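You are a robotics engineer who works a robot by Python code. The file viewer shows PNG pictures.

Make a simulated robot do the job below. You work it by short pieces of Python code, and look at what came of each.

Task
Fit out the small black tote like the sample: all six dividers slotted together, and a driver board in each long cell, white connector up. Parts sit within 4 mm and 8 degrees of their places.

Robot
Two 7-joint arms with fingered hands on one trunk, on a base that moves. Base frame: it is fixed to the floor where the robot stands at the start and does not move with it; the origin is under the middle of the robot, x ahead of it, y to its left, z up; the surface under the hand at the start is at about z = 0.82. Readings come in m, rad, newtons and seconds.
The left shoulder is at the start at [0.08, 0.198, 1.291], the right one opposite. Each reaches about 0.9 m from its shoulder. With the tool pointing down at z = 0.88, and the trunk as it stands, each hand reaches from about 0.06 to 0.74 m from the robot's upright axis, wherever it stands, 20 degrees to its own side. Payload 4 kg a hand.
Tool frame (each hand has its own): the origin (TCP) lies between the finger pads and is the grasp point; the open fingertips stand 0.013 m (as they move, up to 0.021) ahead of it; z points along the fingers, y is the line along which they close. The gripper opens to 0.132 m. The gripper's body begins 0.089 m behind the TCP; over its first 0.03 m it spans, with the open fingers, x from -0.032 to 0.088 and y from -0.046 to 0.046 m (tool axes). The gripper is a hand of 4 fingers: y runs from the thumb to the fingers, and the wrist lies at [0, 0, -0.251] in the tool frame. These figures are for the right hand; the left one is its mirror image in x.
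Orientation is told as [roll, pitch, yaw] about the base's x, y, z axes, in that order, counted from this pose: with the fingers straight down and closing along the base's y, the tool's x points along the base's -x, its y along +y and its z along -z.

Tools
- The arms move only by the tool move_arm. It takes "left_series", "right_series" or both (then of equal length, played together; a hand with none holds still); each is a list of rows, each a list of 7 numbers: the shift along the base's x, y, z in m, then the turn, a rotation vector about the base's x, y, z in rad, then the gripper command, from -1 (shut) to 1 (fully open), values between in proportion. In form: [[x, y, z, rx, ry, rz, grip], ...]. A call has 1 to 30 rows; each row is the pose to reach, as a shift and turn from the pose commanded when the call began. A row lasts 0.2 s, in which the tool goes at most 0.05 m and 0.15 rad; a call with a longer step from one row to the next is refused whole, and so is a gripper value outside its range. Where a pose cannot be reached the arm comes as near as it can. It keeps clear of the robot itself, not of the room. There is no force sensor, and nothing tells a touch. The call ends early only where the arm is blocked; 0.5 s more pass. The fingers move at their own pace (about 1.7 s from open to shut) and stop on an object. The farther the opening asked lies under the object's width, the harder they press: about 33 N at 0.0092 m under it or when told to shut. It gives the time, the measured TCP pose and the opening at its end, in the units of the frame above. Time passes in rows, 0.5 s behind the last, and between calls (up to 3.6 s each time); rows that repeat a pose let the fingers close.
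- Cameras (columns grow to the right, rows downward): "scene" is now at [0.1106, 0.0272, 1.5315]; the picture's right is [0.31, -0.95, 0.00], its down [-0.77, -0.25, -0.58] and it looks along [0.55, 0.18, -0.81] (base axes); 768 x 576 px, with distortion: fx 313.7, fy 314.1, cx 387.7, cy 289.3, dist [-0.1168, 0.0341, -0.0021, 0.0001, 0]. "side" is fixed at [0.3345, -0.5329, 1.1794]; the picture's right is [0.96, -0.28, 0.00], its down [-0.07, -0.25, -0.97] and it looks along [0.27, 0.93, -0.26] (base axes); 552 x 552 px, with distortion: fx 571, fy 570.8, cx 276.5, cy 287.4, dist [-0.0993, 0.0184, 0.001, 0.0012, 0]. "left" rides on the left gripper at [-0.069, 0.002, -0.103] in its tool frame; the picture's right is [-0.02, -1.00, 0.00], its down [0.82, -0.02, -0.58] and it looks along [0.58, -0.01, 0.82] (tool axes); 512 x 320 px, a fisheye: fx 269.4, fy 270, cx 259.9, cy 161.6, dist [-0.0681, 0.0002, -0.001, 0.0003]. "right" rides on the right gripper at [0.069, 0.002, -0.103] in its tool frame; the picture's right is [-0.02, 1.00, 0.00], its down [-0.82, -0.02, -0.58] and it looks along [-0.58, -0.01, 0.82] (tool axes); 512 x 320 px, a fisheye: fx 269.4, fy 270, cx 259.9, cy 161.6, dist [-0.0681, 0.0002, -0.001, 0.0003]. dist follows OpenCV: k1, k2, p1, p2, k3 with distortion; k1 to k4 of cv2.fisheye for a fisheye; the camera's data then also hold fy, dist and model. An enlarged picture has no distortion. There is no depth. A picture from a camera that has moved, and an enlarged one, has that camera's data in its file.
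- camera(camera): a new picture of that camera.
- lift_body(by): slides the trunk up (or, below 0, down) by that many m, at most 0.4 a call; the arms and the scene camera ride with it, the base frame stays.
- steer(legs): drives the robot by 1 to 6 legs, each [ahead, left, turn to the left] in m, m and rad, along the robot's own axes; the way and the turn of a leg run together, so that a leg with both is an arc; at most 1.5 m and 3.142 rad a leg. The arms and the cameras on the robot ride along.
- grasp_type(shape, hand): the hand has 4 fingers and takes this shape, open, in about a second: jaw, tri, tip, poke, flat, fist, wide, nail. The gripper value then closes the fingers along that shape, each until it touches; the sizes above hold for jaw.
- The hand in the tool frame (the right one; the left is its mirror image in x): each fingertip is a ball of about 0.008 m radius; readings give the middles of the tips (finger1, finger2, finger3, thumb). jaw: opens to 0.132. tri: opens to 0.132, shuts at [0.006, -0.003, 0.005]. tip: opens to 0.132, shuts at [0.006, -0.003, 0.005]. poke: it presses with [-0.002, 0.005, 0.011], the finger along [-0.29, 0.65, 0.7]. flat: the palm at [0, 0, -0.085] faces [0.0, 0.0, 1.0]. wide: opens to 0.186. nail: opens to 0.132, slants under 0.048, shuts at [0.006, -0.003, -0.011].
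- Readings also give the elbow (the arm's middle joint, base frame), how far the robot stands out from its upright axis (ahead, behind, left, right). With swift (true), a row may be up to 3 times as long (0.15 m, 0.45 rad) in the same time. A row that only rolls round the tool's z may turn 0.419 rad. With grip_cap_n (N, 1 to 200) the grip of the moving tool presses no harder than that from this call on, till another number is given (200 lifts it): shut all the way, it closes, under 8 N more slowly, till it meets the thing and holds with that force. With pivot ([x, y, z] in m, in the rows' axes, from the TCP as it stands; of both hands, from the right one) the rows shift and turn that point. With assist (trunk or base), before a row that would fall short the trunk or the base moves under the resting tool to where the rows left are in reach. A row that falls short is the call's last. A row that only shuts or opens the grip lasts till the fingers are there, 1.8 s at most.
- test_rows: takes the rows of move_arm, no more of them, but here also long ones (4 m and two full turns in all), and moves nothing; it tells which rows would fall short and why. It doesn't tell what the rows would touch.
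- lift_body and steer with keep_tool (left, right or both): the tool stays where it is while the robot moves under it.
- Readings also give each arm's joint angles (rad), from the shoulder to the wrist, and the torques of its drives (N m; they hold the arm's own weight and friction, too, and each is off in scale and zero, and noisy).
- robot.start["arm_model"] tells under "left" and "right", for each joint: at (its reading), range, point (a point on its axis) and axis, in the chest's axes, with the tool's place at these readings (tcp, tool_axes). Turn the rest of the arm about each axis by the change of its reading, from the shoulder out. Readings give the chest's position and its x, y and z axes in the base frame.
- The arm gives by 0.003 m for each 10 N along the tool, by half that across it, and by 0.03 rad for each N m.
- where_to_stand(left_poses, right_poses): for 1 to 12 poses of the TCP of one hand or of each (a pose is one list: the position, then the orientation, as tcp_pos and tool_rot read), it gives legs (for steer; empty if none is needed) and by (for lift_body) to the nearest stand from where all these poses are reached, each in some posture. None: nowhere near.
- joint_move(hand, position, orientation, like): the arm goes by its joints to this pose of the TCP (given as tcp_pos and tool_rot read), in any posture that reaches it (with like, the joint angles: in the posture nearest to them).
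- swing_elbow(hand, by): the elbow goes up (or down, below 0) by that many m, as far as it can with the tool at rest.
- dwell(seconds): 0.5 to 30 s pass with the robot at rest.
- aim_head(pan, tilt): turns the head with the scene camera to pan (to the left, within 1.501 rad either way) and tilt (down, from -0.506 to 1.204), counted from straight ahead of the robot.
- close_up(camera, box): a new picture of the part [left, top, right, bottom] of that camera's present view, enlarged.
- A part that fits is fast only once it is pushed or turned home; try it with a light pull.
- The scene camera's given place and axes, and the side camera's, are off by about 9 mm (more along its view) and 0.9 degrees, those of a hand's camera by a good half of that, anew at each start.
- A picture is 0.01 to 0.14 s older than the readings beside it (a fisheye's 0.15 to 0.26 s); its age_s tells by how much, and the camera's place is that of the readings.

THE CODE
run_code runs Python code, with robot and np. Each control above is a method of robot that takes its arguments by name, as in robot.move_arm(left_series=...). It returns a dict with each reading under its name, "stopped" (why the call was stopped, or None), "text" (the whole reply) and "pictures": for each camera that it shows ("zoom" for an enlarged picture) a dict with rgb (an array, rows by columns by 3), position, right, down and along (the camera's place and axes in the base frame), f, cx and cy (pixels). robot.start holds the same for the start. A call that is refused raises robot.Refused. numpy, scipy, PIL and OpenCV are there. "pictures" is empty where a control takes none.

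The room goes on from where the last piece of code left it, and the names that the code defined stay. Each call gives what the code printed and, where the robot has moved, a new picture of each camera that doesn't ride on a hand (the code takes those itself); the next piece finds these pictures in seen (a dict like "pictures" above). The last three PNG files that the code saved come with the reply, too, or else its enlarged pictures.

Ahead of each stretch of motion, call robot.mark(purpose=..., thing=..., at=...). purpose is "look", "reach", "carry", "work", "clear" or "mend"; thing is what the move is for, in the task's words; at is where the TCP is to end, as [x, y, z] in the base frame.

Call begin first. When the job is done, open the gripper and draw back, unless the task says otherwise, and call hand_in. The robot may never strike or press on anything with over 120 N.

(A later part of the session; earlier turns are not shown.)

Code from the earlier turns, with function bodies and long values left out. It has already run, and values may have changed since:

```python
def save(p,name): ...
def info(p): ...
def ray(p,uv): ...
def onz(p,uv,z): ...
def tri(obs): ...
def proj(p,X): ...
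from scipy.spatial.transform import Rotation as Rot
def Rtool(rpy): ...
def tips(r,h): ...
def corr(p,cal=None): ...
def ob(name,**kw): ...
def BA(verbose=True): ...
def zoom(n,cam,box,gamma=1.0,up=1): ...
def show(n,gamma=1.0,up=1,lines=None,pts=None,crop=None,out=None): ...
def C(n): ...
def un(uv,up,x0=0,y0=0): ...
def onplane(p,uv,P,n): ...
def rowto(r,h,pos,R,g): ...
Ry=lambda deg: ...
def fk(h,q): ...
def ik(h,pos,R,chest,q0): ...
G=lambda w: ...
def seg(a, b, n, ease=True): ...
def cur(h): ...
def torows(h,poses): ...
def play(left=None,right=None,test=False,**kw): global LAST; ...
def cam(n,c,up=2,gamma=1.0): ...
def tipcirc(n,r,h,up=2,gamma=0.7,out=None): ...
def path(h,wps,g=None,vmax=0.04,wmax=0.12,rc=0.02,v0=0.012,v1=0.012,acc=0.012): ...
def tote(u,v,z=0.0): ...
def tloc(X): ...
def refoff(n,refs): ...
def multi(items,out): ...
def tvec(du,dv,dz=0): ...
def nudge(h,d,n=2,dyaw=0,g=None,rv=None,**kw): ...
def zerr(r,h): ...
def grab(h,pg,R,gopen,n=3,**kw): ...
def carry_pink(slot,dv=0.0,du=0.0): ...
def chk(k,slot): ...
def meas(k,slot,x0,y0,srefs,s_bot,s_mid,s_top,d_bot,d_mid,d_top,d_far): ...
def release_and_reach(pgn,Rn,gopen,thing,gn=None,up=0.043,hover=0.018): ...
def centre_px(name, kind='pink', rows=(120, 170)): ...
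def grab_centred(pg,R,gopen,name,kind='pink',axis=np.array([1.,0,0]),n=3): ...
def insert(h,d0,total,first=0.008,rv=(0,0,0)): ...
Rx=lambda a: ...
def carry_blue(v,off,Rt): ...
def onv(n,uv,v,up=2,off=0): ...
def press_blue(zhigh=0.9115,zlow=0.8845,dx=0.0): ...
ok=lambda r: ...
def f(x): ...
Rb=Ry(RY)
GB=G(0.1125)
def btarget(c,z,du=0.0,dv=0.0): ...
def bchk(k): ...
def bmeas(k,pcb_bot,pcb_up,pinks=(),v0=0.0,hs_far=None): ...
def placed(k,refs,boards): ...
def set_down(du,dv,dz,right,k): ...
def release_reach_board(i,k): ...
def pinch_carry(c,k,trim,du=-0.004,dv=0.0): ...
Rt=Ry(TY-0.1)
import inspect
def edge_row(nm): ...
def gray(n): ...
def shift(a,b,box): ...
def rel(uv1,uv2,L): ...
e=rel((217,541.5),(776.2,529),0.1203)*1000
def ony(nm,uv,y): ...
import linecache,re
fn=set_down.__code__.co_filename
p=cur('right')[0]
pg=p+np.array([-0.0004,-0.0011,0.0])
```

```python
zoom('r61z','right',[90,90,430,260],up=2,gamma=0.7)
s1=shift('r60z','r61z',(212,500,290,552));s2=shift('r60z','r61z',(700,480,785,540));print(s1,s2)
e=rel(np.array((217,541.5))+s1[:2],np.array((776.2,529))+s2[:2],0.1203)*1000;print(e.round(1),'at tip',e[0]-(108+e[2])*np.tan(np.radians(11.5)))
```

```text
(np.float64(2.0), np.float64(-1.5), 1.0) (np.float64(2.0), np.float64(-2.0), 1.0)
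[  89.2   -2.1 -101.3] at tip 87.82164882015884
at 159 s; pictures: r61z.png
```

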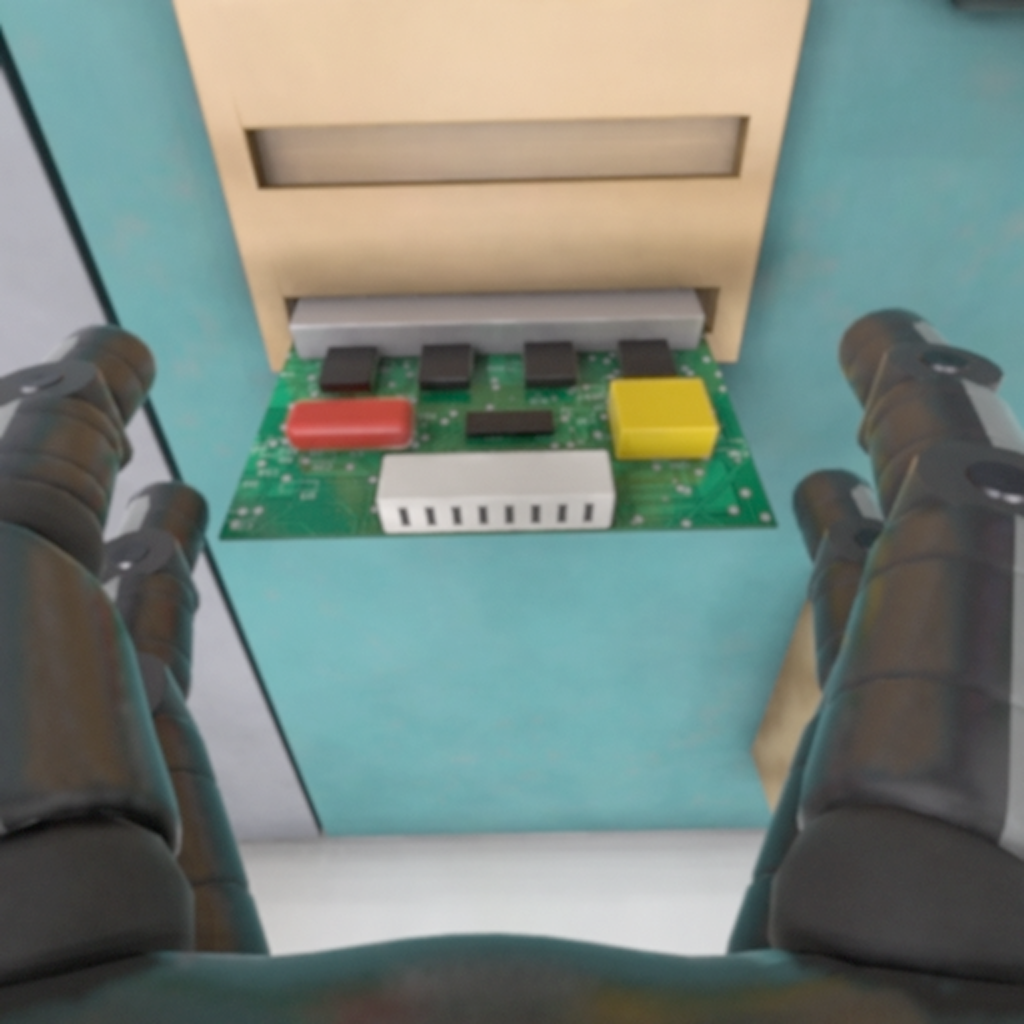

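```python
p=cur('right')[0];pg=p+np.array([-0.0011,-0.0005,0.0])
r=play(right=[(pg,Rb,1.0)])
```

```text
right tcp [0.6897, -0.0173, 0.8997] rot [-0.003, 0.0, 0.025] err mm [-0.7 -0.   1.2] mrad [-3.  -0.1  0.6] open 0.1316 
  tips [[0.0186, 0.0737, 0.0061], [-0.0179, 0.0735, 0.0051], [-0.0182, -0.0749, 0.0062], [0.018, -0.0742, 0.0049]] 
  q [-0.337, 0.361, 0.972, 0.33, 0.684, -2.042, -0.572] tq [0.12, 13.63, 14.69, 5.94, -0.34, -0.01, -0.25]
t 159.7 stopped None chest [0.1013, 0.0015, 1.3221] pics []
at 160 s; pictures: scene, side
```

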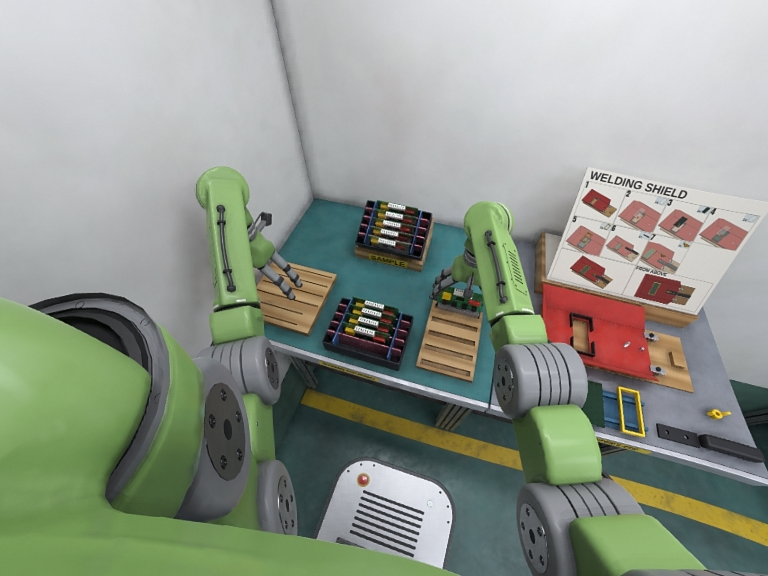

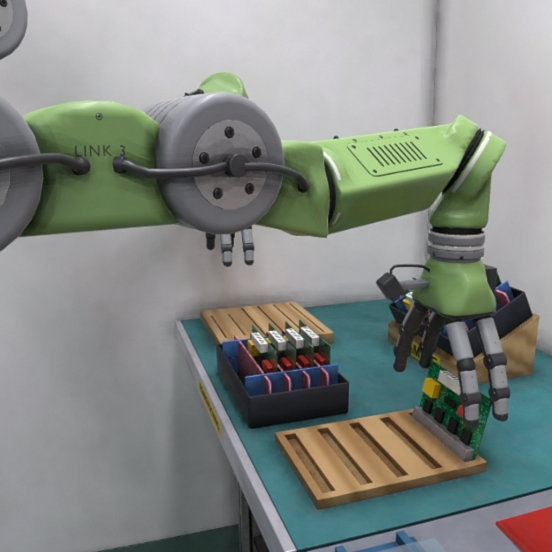

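```python
def emeas(nm):
    zoom(nm,'right',[90,90,430,260],up=2,gamma=0.7)
    s1=shift('r60z',nm,(222,500,290,552));s2=shift('r60z',nm,(700,480,770,540));print(s1,s2)
    e=rel(np.array((217,541.5))+s1[:2],np.array((776.2,529))+s2[:2],0.1203)*1000;print(e.round(1),'at tip',e[0]-(108+e[2])*np.tan(np.radians(11.5)));return e
e=emeas('r62z')
```

```text
(np.float64(6.0), np.float64(-0.75), 1.0) (np.float64(4.25), np.float64(-0.75), 1.0)
[  89.7   -1.4 -101.4] at tip 88.32197425239109
at 160 s; pictures: r62z.png
```

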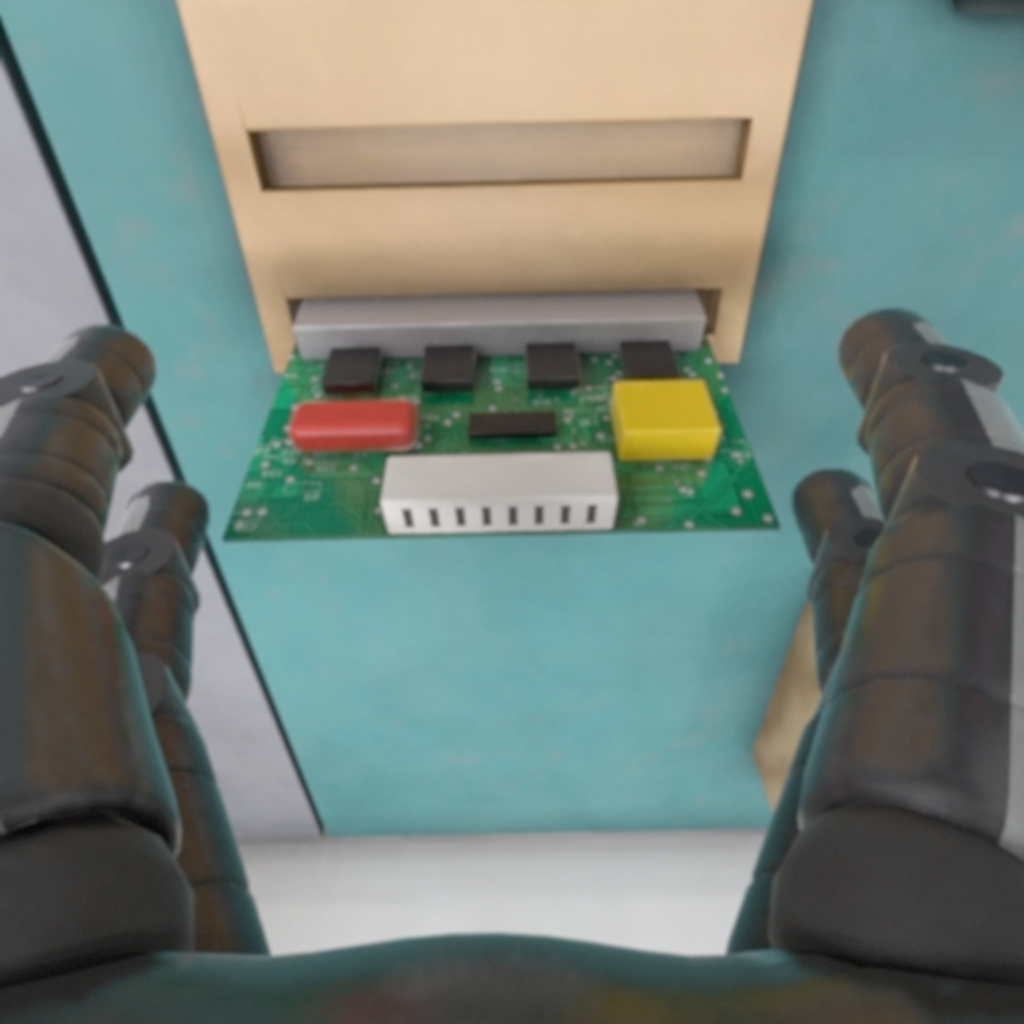

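```python
pg=cur('right')[0]
r=play(right=[(pg,Rb,GB),(pg,Rb,GB)],grip_cap_n=7)
e=emeas('r63g')
print(shift('r62z','r63g',(230,110,330,205)),shift('r62z','r63g',(680,100,780,195)))
zoom('rk_side4','side',[400,345,520,480],up=2,gamma=0.7)
```

```text
right tcp [0.6892, -0.0175, 0.8997] rot [-0.001, 0.0, 0.025] err mm [-1.2 -0.2  1.2] mrad [-1.  -0.   0.6] open 0.1111 
  tips [[0.0185, 0.0626, 0.0052], [-0.0184, 0.0666, 0.0057], [-0.0182, -0.0656, 0.0052], [0.0176, -0.0643, 0.0058]] 
  q [-0.337, 0.36, 0.976, 0.33, 0.684, -2.042, -0.571] tq [0.65, 14.09, 14.54, 5.96, -0.38, -0.03, -0.3]
t 161.6 stopped None chest [0.1014, 0.0016, 1.322] pics []
(np.float64(23.25), np.float64(-3.5), 0.86) (np.float64(7.0), np.float64(-2.75), 0.82)
[  91.6    0.8 -104.5] at tip 90.90692504615843
(np.float64(4.0), np.float64(3.5), 1.0) (np.float64(1.25), np.float64(3.25), 1.0)
at 162 s; pictures: scene, side, r63g.png, rk_side4.png
```

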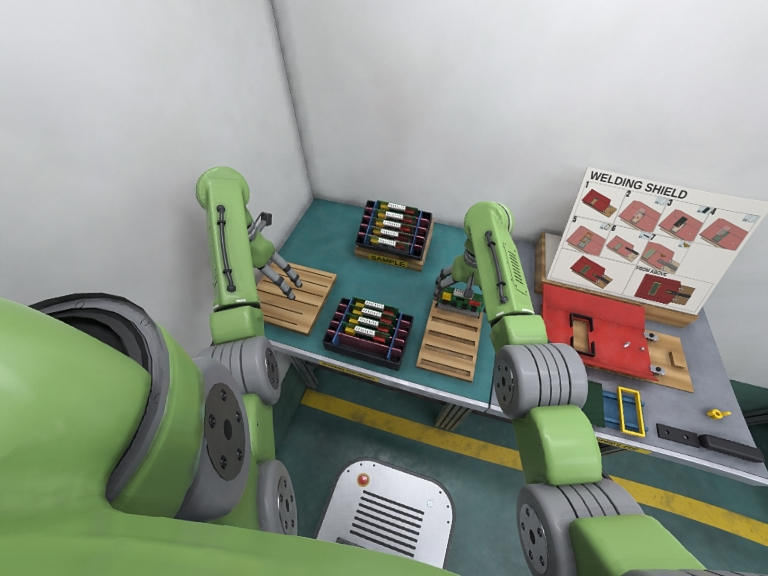

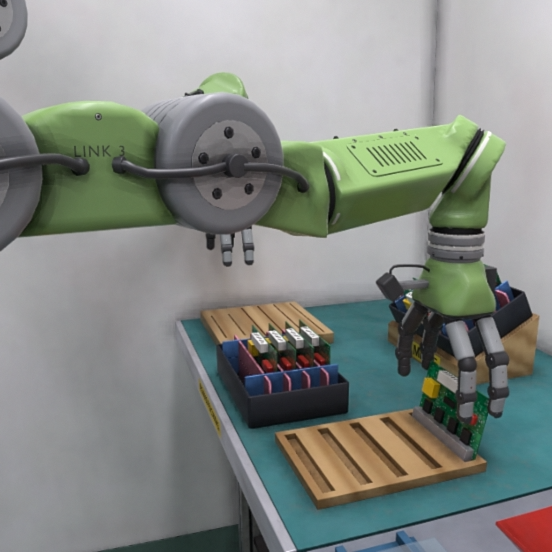

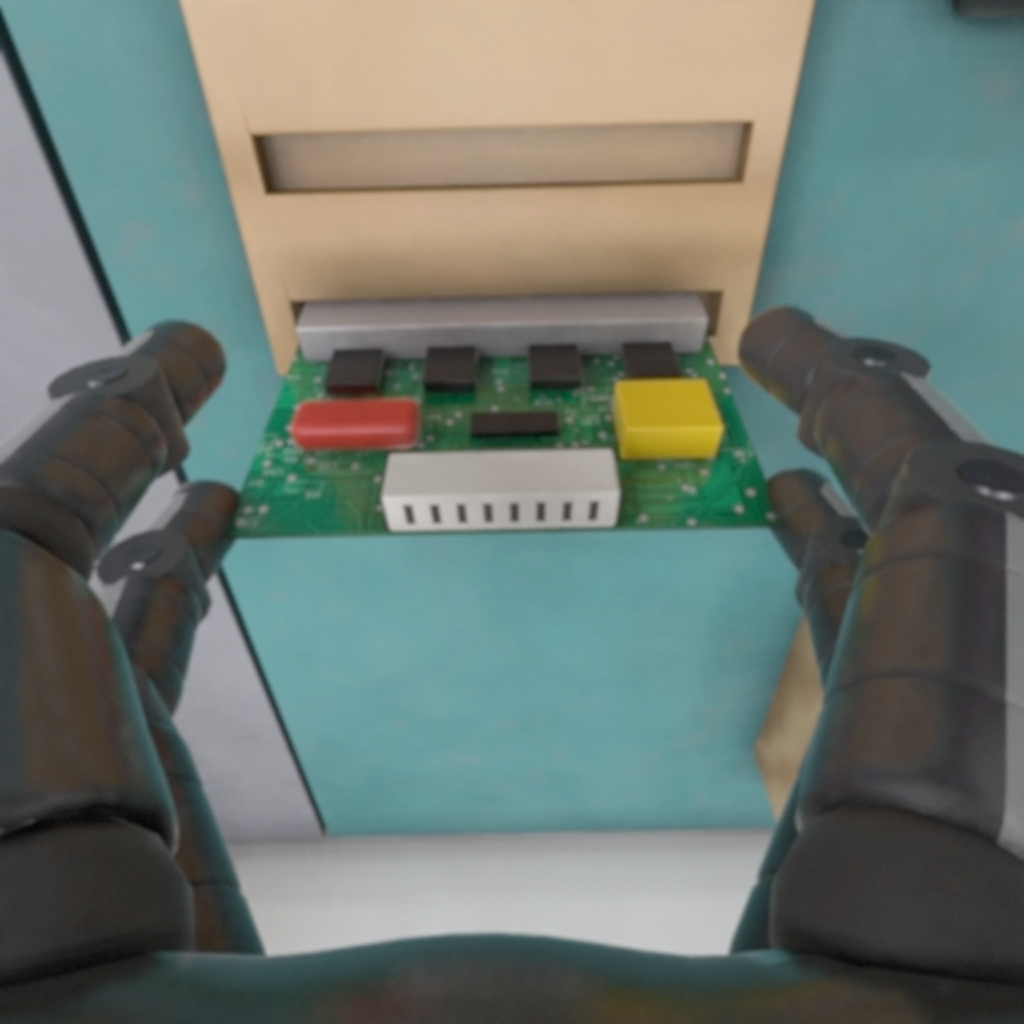

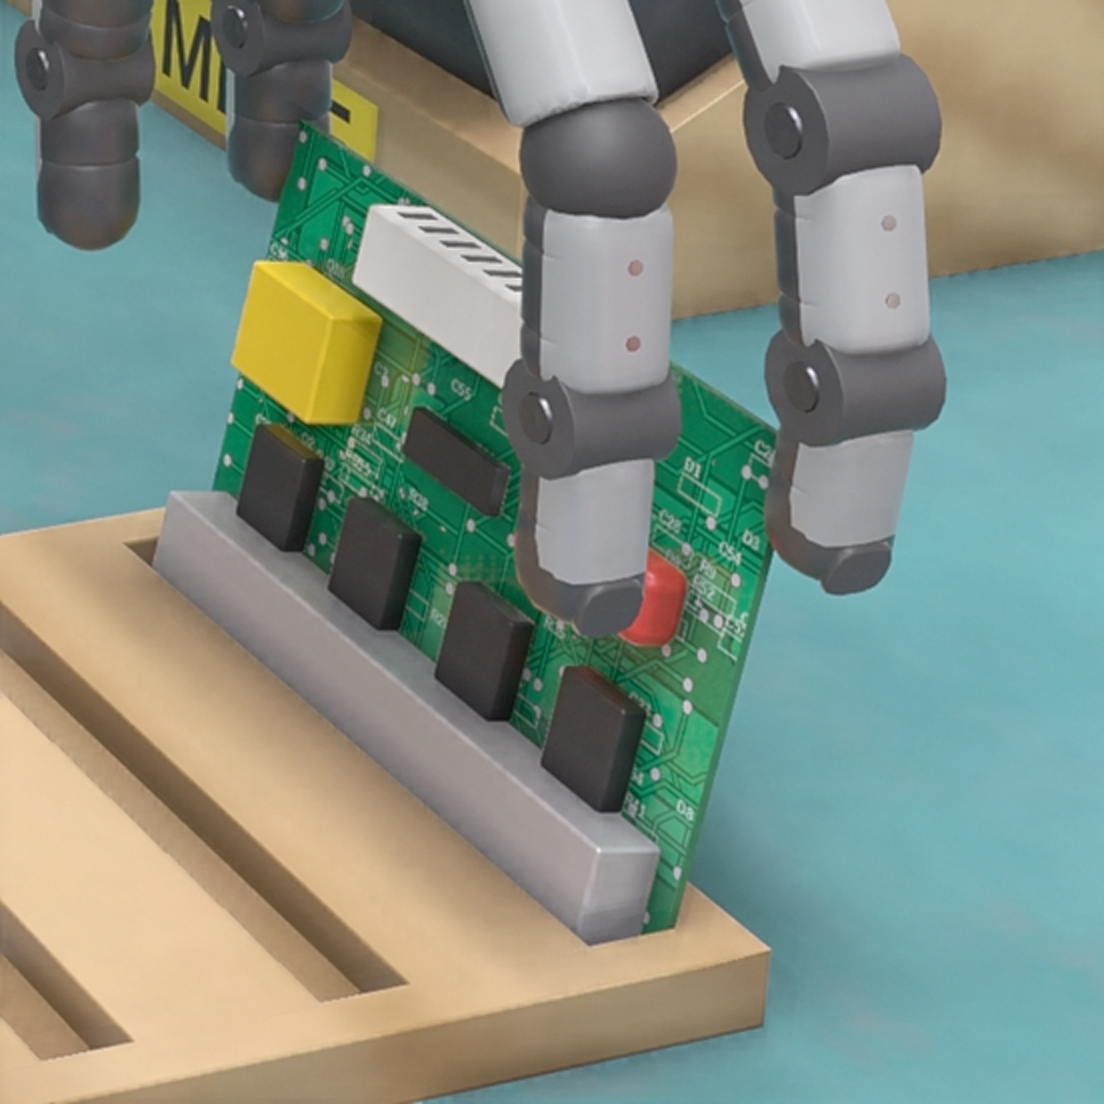

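```python
def bshift(nm,ref='r60z'):
    s1=shift(ref,nm,(370,480,440,545));s2=shift(ref,nm,(560,475,625,540));l1=shift(ref,nm,(280,395,350,460));l2=shift(ref,nm,(650,380,720,468))
    print(nm,s1,s2,l1,l2)
    m=(np.array(s1[:2])+s2[:2])/2;sc=(l2[0]-l1[0])/370
    e=rel(np.array((217,541.5))+m-[sc*280,0],np.array((776.2,529))+m+[sc*280,0],0.1203)*1000;print(e.round(1),'at tip',e[0]-(108+e[2])*np.tan(np.radians(10.5)))
zoom('r64g','right',[90,90,430,260],up=2,gamma=0.7)
for n in ('r62z','r63g','r64g'): bshift(n)
zoom('r64l','right',[130,150,190,210],up=2,gamma=0.55);zoom('r64r','right',[330,150,390,210],up=2,gamma=0.55)
```

```text
r62z (np.float64(5.75), np.float64(-0.75), 1.0) (np.float64(5.0), np.float64(-0.75), 1.0) (np.float64(5.0), np.float64(-0.25), 0.99) (np.float64(4.25), np.float64(-0.5), 1.0)
[  89.6   -1.3 -101.3] at tip 88.32138754023599
r63g (np.float64(7.25), np.float64(-3.75), 1.0) (np.float64(7.25), np.float64(-3.5), 1.0) (np.float64(7.5), np.float64(-1.25), 0.98) (np.float64(6.5), np.float64(-1.5), 0.99)
[  89.1   -0.9 -101.8] at tip 87.95668481220711
r64g (np.float64(7.25), np.float64(-3.75), 1.0) (np.float64(7.25), np.float64(-3.5), 1.0) (np.float64(7.5), np.float64(-1.25), 0.98) (np.float64(6.5), np.float64(-1.5), 0.99)
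[  89.1   -0.9 -101.8] at tip 87.95668481220711
at 162 s; pictures: r64g.png, r64l.png, r64r.png
```

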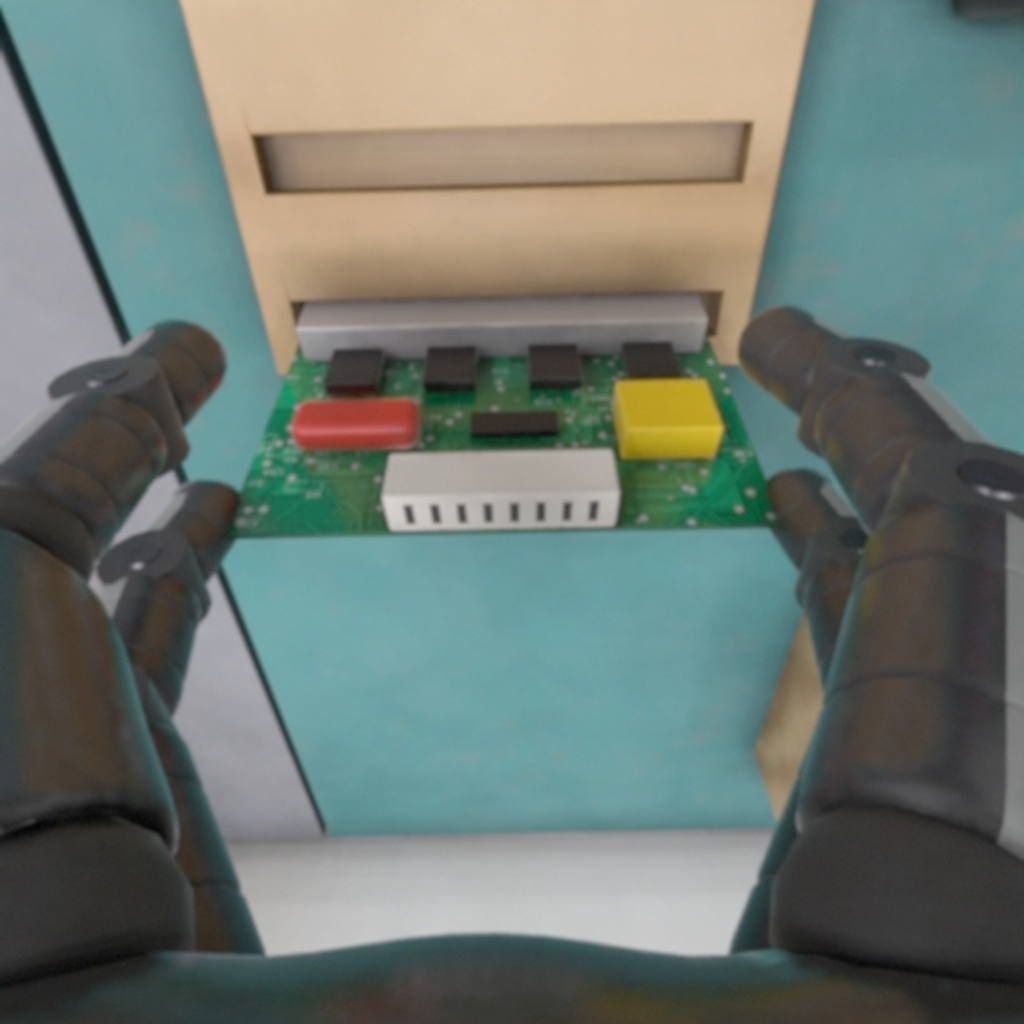

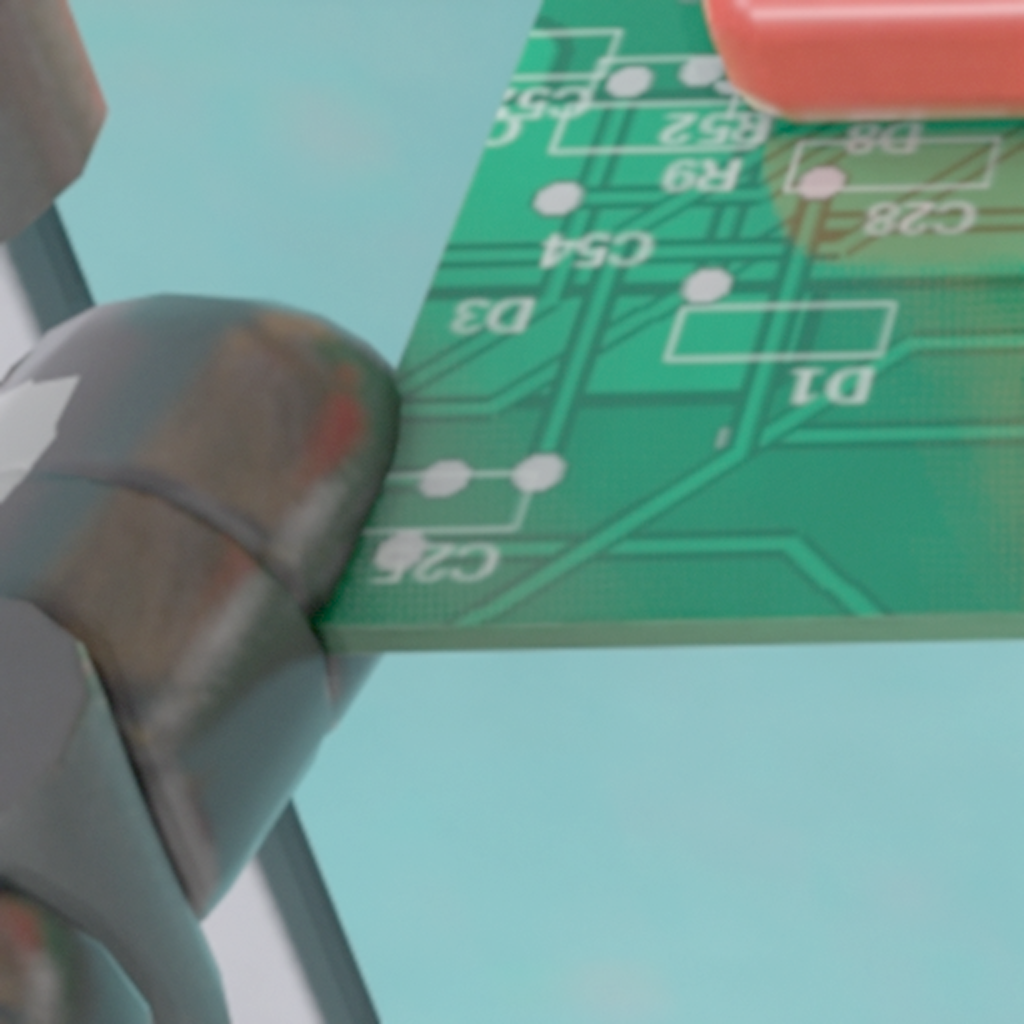

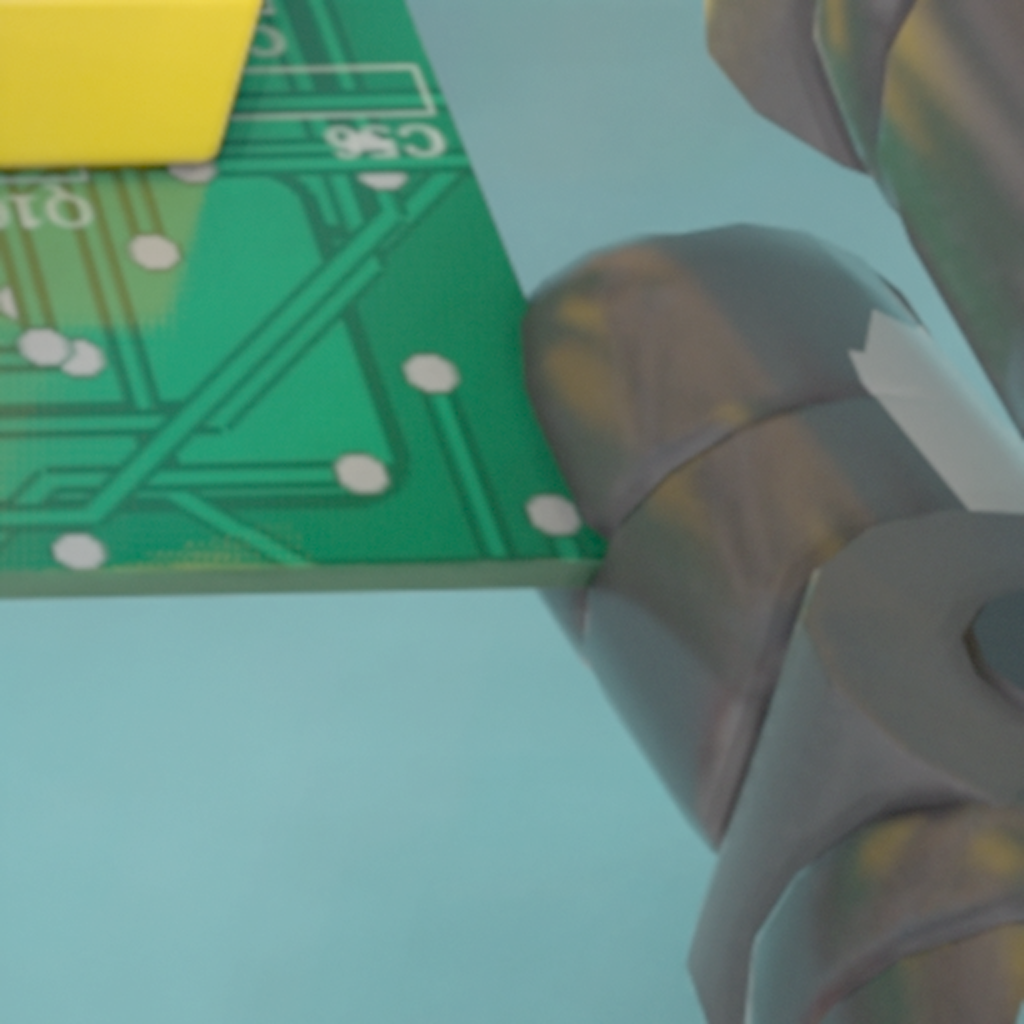

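```python
p=cur('right')[0];q=p+tvec(-0.014,0,0.0045)
tg=btarget(0,0.958,-0.003,0.0003);robot.mark(purpose='carry',thing='driver board',at=[float(tg[0]),float(tg[1]),0.9])
L=[(p+tvec(-0.014*a,0,0.0045*b),Rb,GB) for a,b in ((0.15,0.15),(0.42,0.38),(0.72,0.65),(0.92,0.88),(1,1))]
r=play(right=L)
zoom('r65g','right',[90,90,430,260],up=2,gamma=0.7)
zoom('rk_side5','side',[400,345,520,480],up=2,gamma=0.7)
bshift('r65g')
```

```text
right tcp [0.6735, -0.0173, 0.9023] rot [-0.001, 0.0, 0.025] err mm [-2.9  0.3 -0.7] mrad [-1.  -0.   0.6] open 0.1117 
  tips [[0.0178, 0.0634, 0.0049], [-0.0176, 0.0639, 0.0061], [-0.0176, -0.0635, 0.006], [0.0179, -0.0644, 0.0056]] 
  q [-0.347, 0.271, 1.068, 0.353, 0.705, -2.08, -0.541] tq [-0.12, 12.72, 14.41, 5.64, -0.31, 0.09, -0.23]
t 163.1 stopped None chest [0.1012, 0.0014, 1.3221] pics []
r65g (np.float64(7.5), np.float64(-22.75), 0.36) (np.float64(10.0), np.float64(-25.0), 0.59) (np.float64(14.25), np.float64(-11.75), 0.7) (np.float64(2.75), np.float64(-13.5), 0.6)
[  88.1   -0.6 -107.3] at tip 87.93925346366244
at 163 s; pictures: scene, side, r65g.png, rk_side5.png
```

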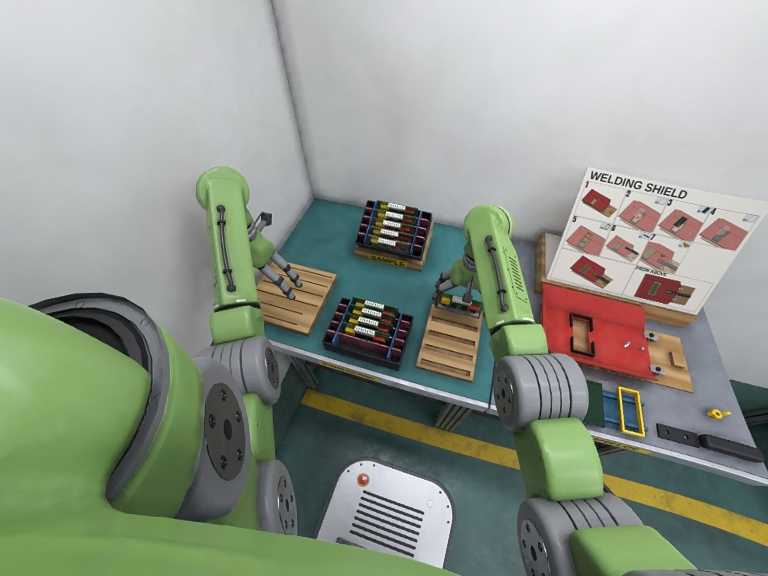

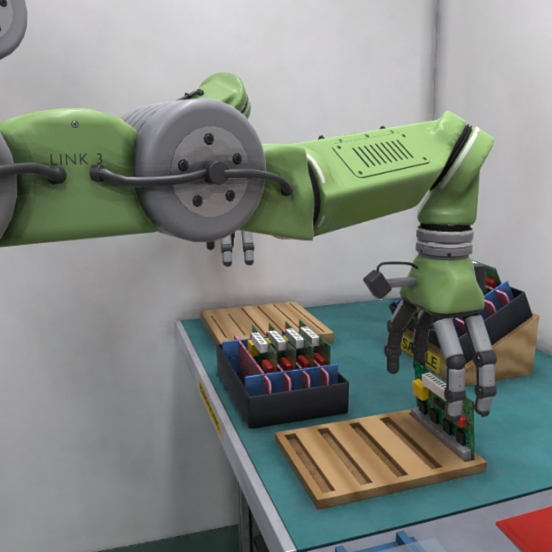

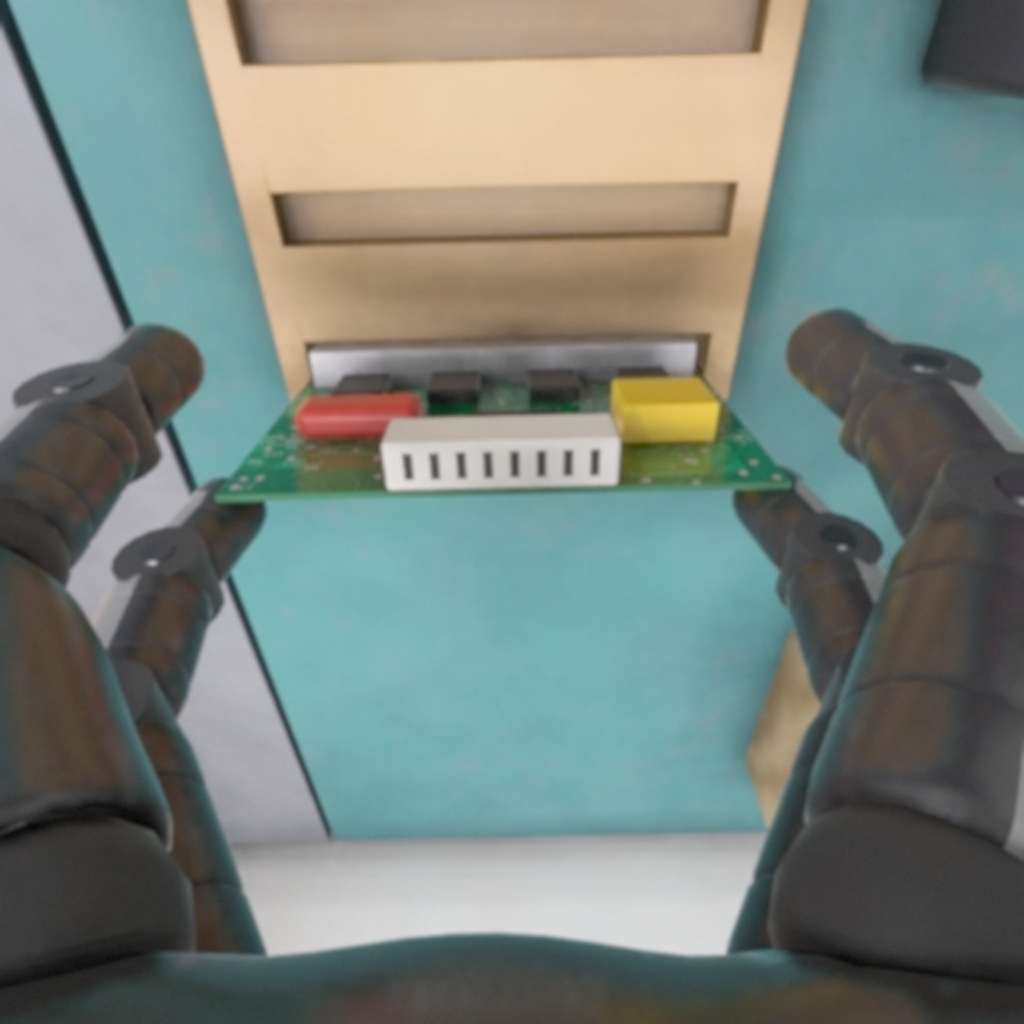

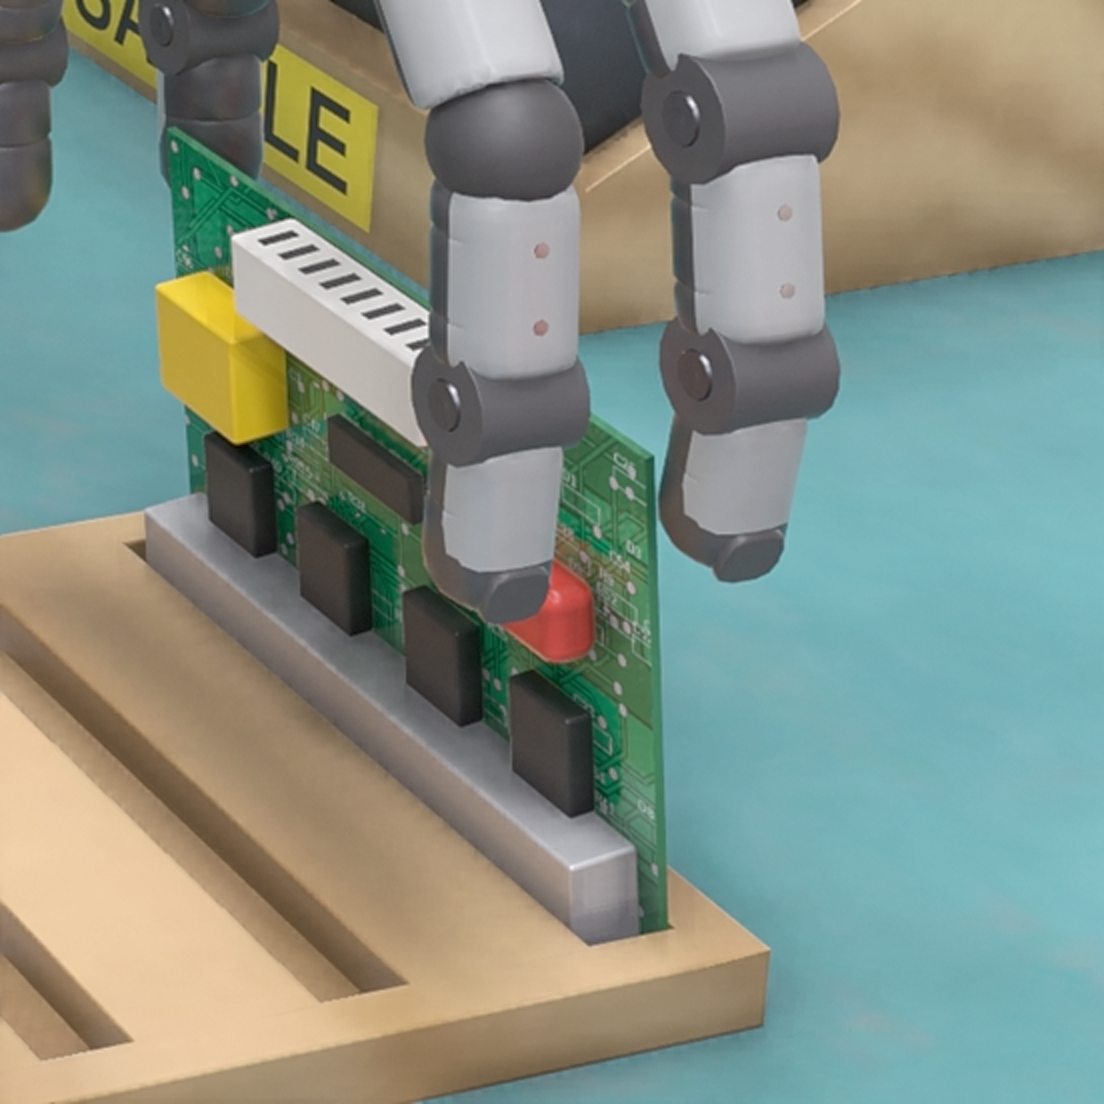

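```python
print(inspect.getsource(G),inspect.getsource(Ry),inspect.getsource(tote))
print('Rb yaw',np.degrees(np.arctan2(-Rb[1,0],-Rb[0,0])),'Rt yaw',np.degrees(np.arctan2(-Rt[1,0],-Rt[0,0])))
Rz=lambda d:Rot.from_euler('z',d,degrees=True).as_matrix()
Rf=Rz(90)@Rb
def tilt(R,deg): return Rot.from_rotvec(-np.radians(deg)*tvec(0,1,0)).as_matrix()@R
Rft=tilt(Rz(90)@Rt,5)
print(Rft.round(3))
p=cur('right')[0];pg=np.array([0.6890,-0.0150,0.9005])
tgf=tote(-0.060,0,0.9)
play(right=[(p+[0,0,0.03],Rb,GB),(pg+[0,0,0.03],Rf,G(0.035)),(pg,Rf,G(0.035)),(pg+[0,0,0.09],Rf,G(0.004)),(tgf+[0,0,0.09],Rft,G(0.004)),(tgf,Rft,G(0.004))],test=True)
# connector size from the side view of the placed boards
a=onv('d_56',(315,390),-0.0247);b=onv('d_56',(380,383),-0.0247);c=onv('d_56',(315,463),-0.0247);print(a,b,c,onv('d_56',(460,462),-0.0603))
```

```text
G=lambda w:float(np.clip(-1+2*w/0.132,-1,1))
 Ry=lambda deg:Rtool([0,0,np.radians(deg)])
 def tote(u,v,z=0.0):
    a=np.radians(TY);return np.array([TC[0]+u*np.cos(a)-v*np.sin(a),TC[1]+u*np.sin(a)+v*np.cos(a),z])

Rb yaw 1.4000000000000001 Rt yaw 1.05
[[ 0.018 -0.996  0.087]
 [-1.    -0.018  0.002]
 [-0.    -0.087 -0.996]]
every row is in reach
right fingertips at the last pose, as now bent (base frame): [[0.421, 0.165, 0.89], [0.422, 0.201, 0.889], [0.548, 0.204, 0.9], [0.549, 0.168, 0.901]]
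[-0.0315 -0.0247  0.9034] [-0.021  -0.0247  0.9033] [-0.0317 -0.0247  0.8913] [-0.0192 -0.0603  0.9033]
at 163 s; pictures: scene, side
```

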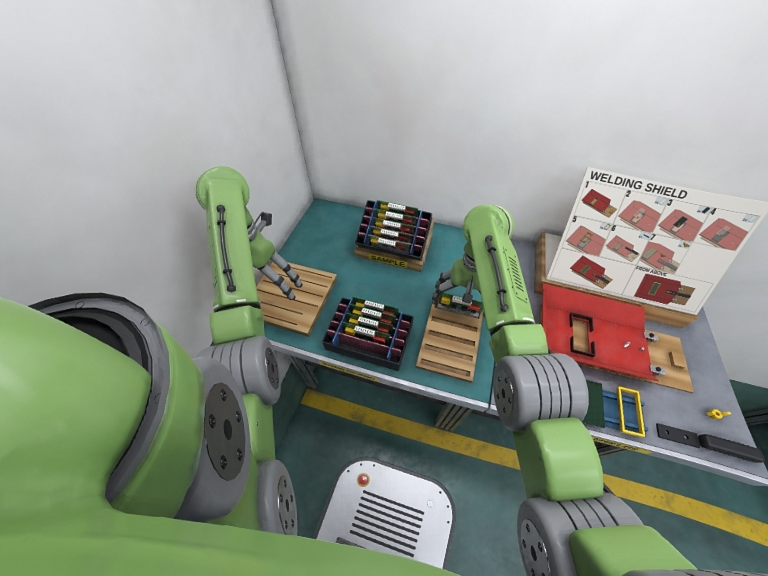

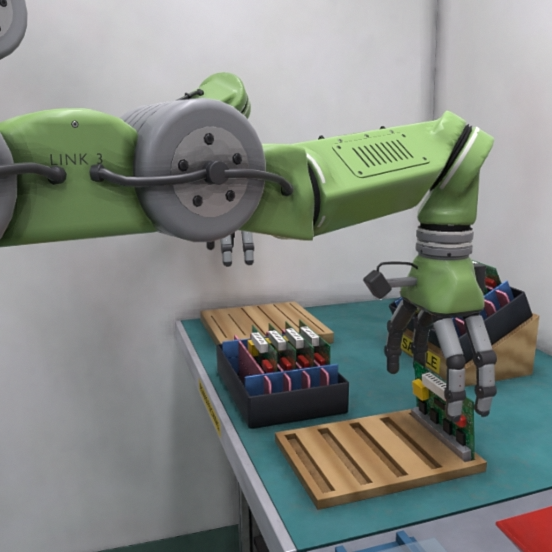

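```python
p=cur('right')[0];pg=np.array([0.6890,-0.0150,0.9005]);GO=G(0.044)
robot.mark(purpose='mend',thing='driver board',at=[float(v) for v in pg])
L=[(p+tvec(a,0,b),Rb,GB) for a,b in ((0.0015,0.002),(0.0035,0.005),(0.006,0.009),(0.008,0.015),(0.010,0.023))]
a0=L[-1][0];n=12;wt=np.r_[0.5,0.9,np.ones(8),0.9,0.5];f=np.cumsum(wt)/wt.sum()
for k in range(n):
    q=a0+(np.array([pg[0],pg[1],0.924])-a0)*f[k];q[2]+=0.012*np.sin(np.pi*f[k])
    L.append((q,Rz(90*f[k])@Rb,GO))
L+=[(np.array([pg[0],pg[1],z]),Rf,GO) for z in (0.916,0.909,0.9035,0.9005)]
r=play(right=L,grip_cap_n=15)
zoom('r66z','right',[130,60,390,260],up=2,gamma=0.7)
zoom('rk_side6','side',[400,345,520,480],up=2,gamma=0.7);print(tips(r,'right'))
```

```text
right tcp [0.6866, -0.0144, 0.9009] rot [0.004, 0.001, 1.593] err mm [-2.4  0.6  0.4] mrad [-1.1  4.  -2.2] open 0.0441 
  tips [[0.0177, 0.0299, 0.0046], [-0.0175, 0.0298, 0.0049], [-0.0178, -0.0301, 0.0045], [0.0185, -0.0304, 0.0049]] 
  q [-0.342, 0.379, 0.808, 0.562, 0.763, -2.178, -2.056] tq [0.59, 13.02, 14.71, 6.13, -0.31, 0.17, -0.34]
t 167.6 stopped None chest [0.1014, 0.0015, 1.3221] pics []
[[ 0.6571 -0.0328  0.8964]
 [ 0.6564  0.0024  0.8961]
 [ 0.7163  0.0041  0.8963]
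 [ 0.7174 -0.0322  0.8959]]
at 168 s; pictures: scene, side, r66z.png, rk_side6.png
```

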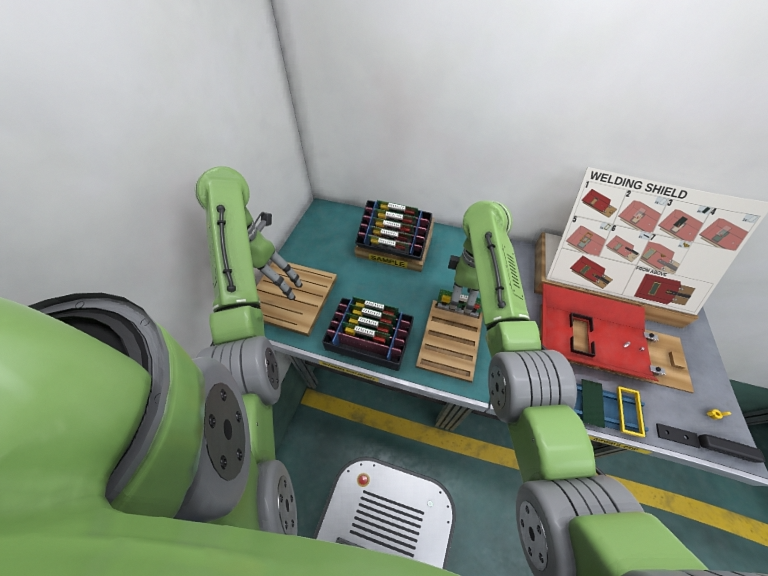

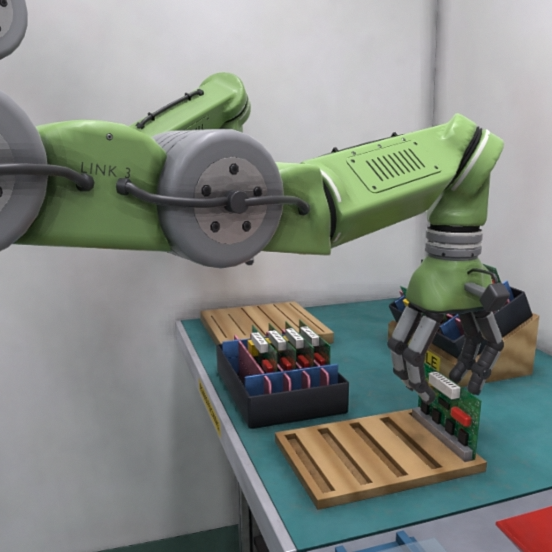

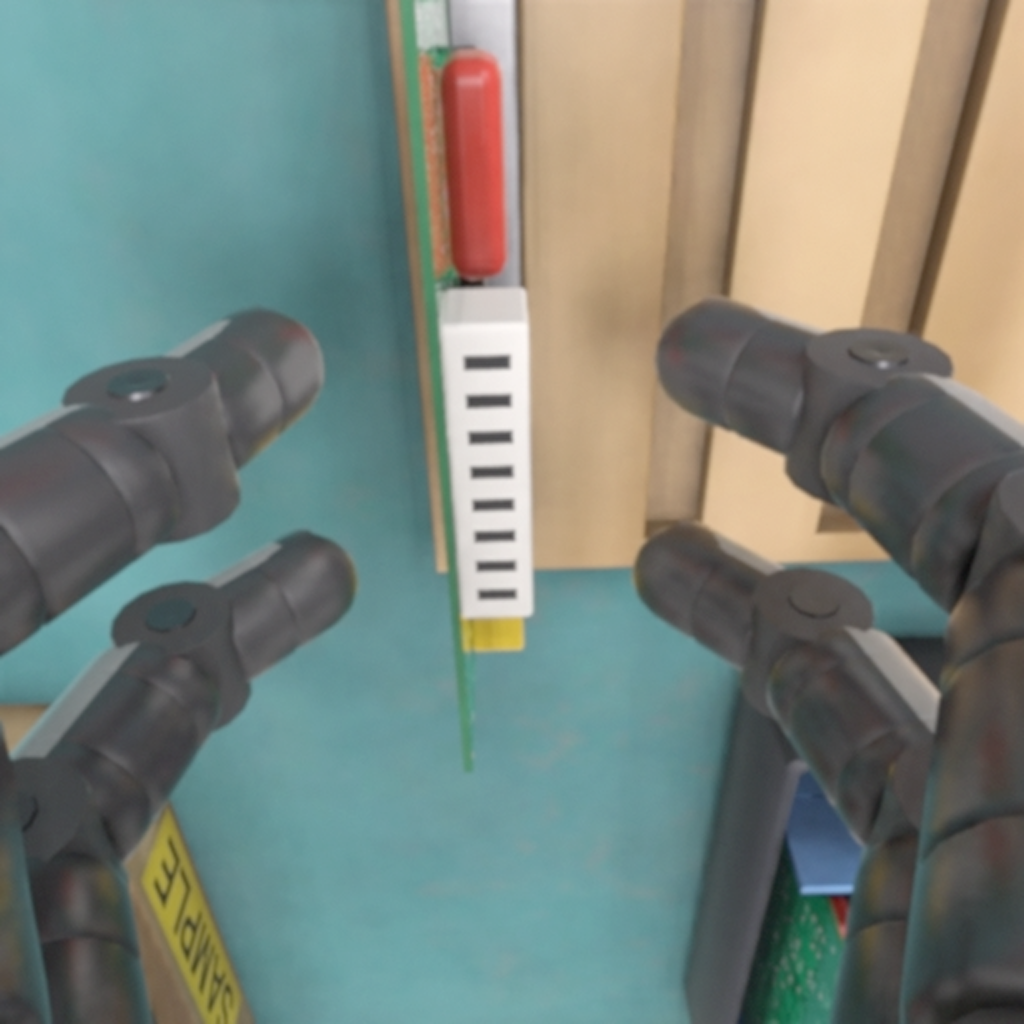

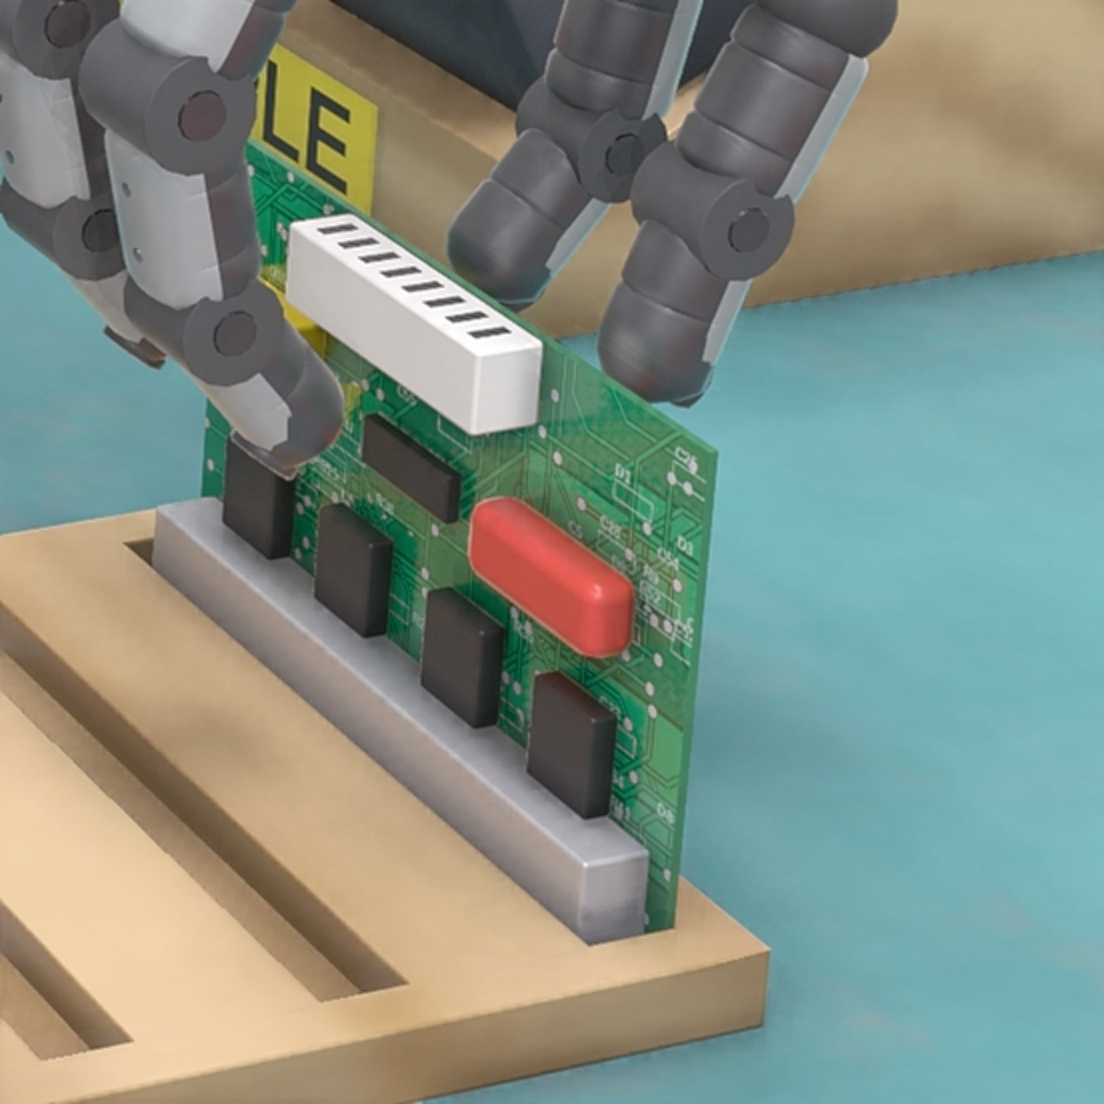

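```python
zoom('r67z','right',[130,60,390,260],up=2,gamma=0.7)
c=C('r67z')
for uv in [(442,322),(528,322),(462,617),(533,615),(469,771)]: print(uv,onz(c,un(uv,2),0.9042))
for uv in [(267,366),(714,355),(308,579),(683,572)]: print('ball',uv,onz(c,un(uv,2),0.8961))
for uv,y in [((470,356),-0.0396),((541,343),-0.0396),((655,345),-0.033),((497,250),0.003),((292,412),-0.033)]: print(uv,ony('rk_side6',uv,y))
```

```text
(442, 322) [ 0.6925 -0.0408  0.9042]
(528, 322) [ 0.682  -0.0408  0.9042]
(462, 617) [0.6915 0.0069 0.9042]
(533, 615) [0.6807 0.0066 0.9042]
(469, 771) [0.6914 0.043  0.9042]
ball (267, 366) [ 0.717  -0.0312  0.8961]
ball (714, 355) [ 0.6566 -0.0326  0.8961]
ball (308, 579) [0.7163 0.0059 0.8961]
ball (683, 572) [0.6566 0.0049 0.8961]
(470, 356) [ 0.6845 -0.0396  0.902 ]
(541, 343) [ 0.696  -0.0396  0.9024]
(655, 345) [ 0.7201 -0.033   0.8958]
(497, 250) [0.7175 0.003  0.8958]
(292, 412) [ 0.6606 -0.033   0.8937]
at 168 s; pictures: r67z.png
```

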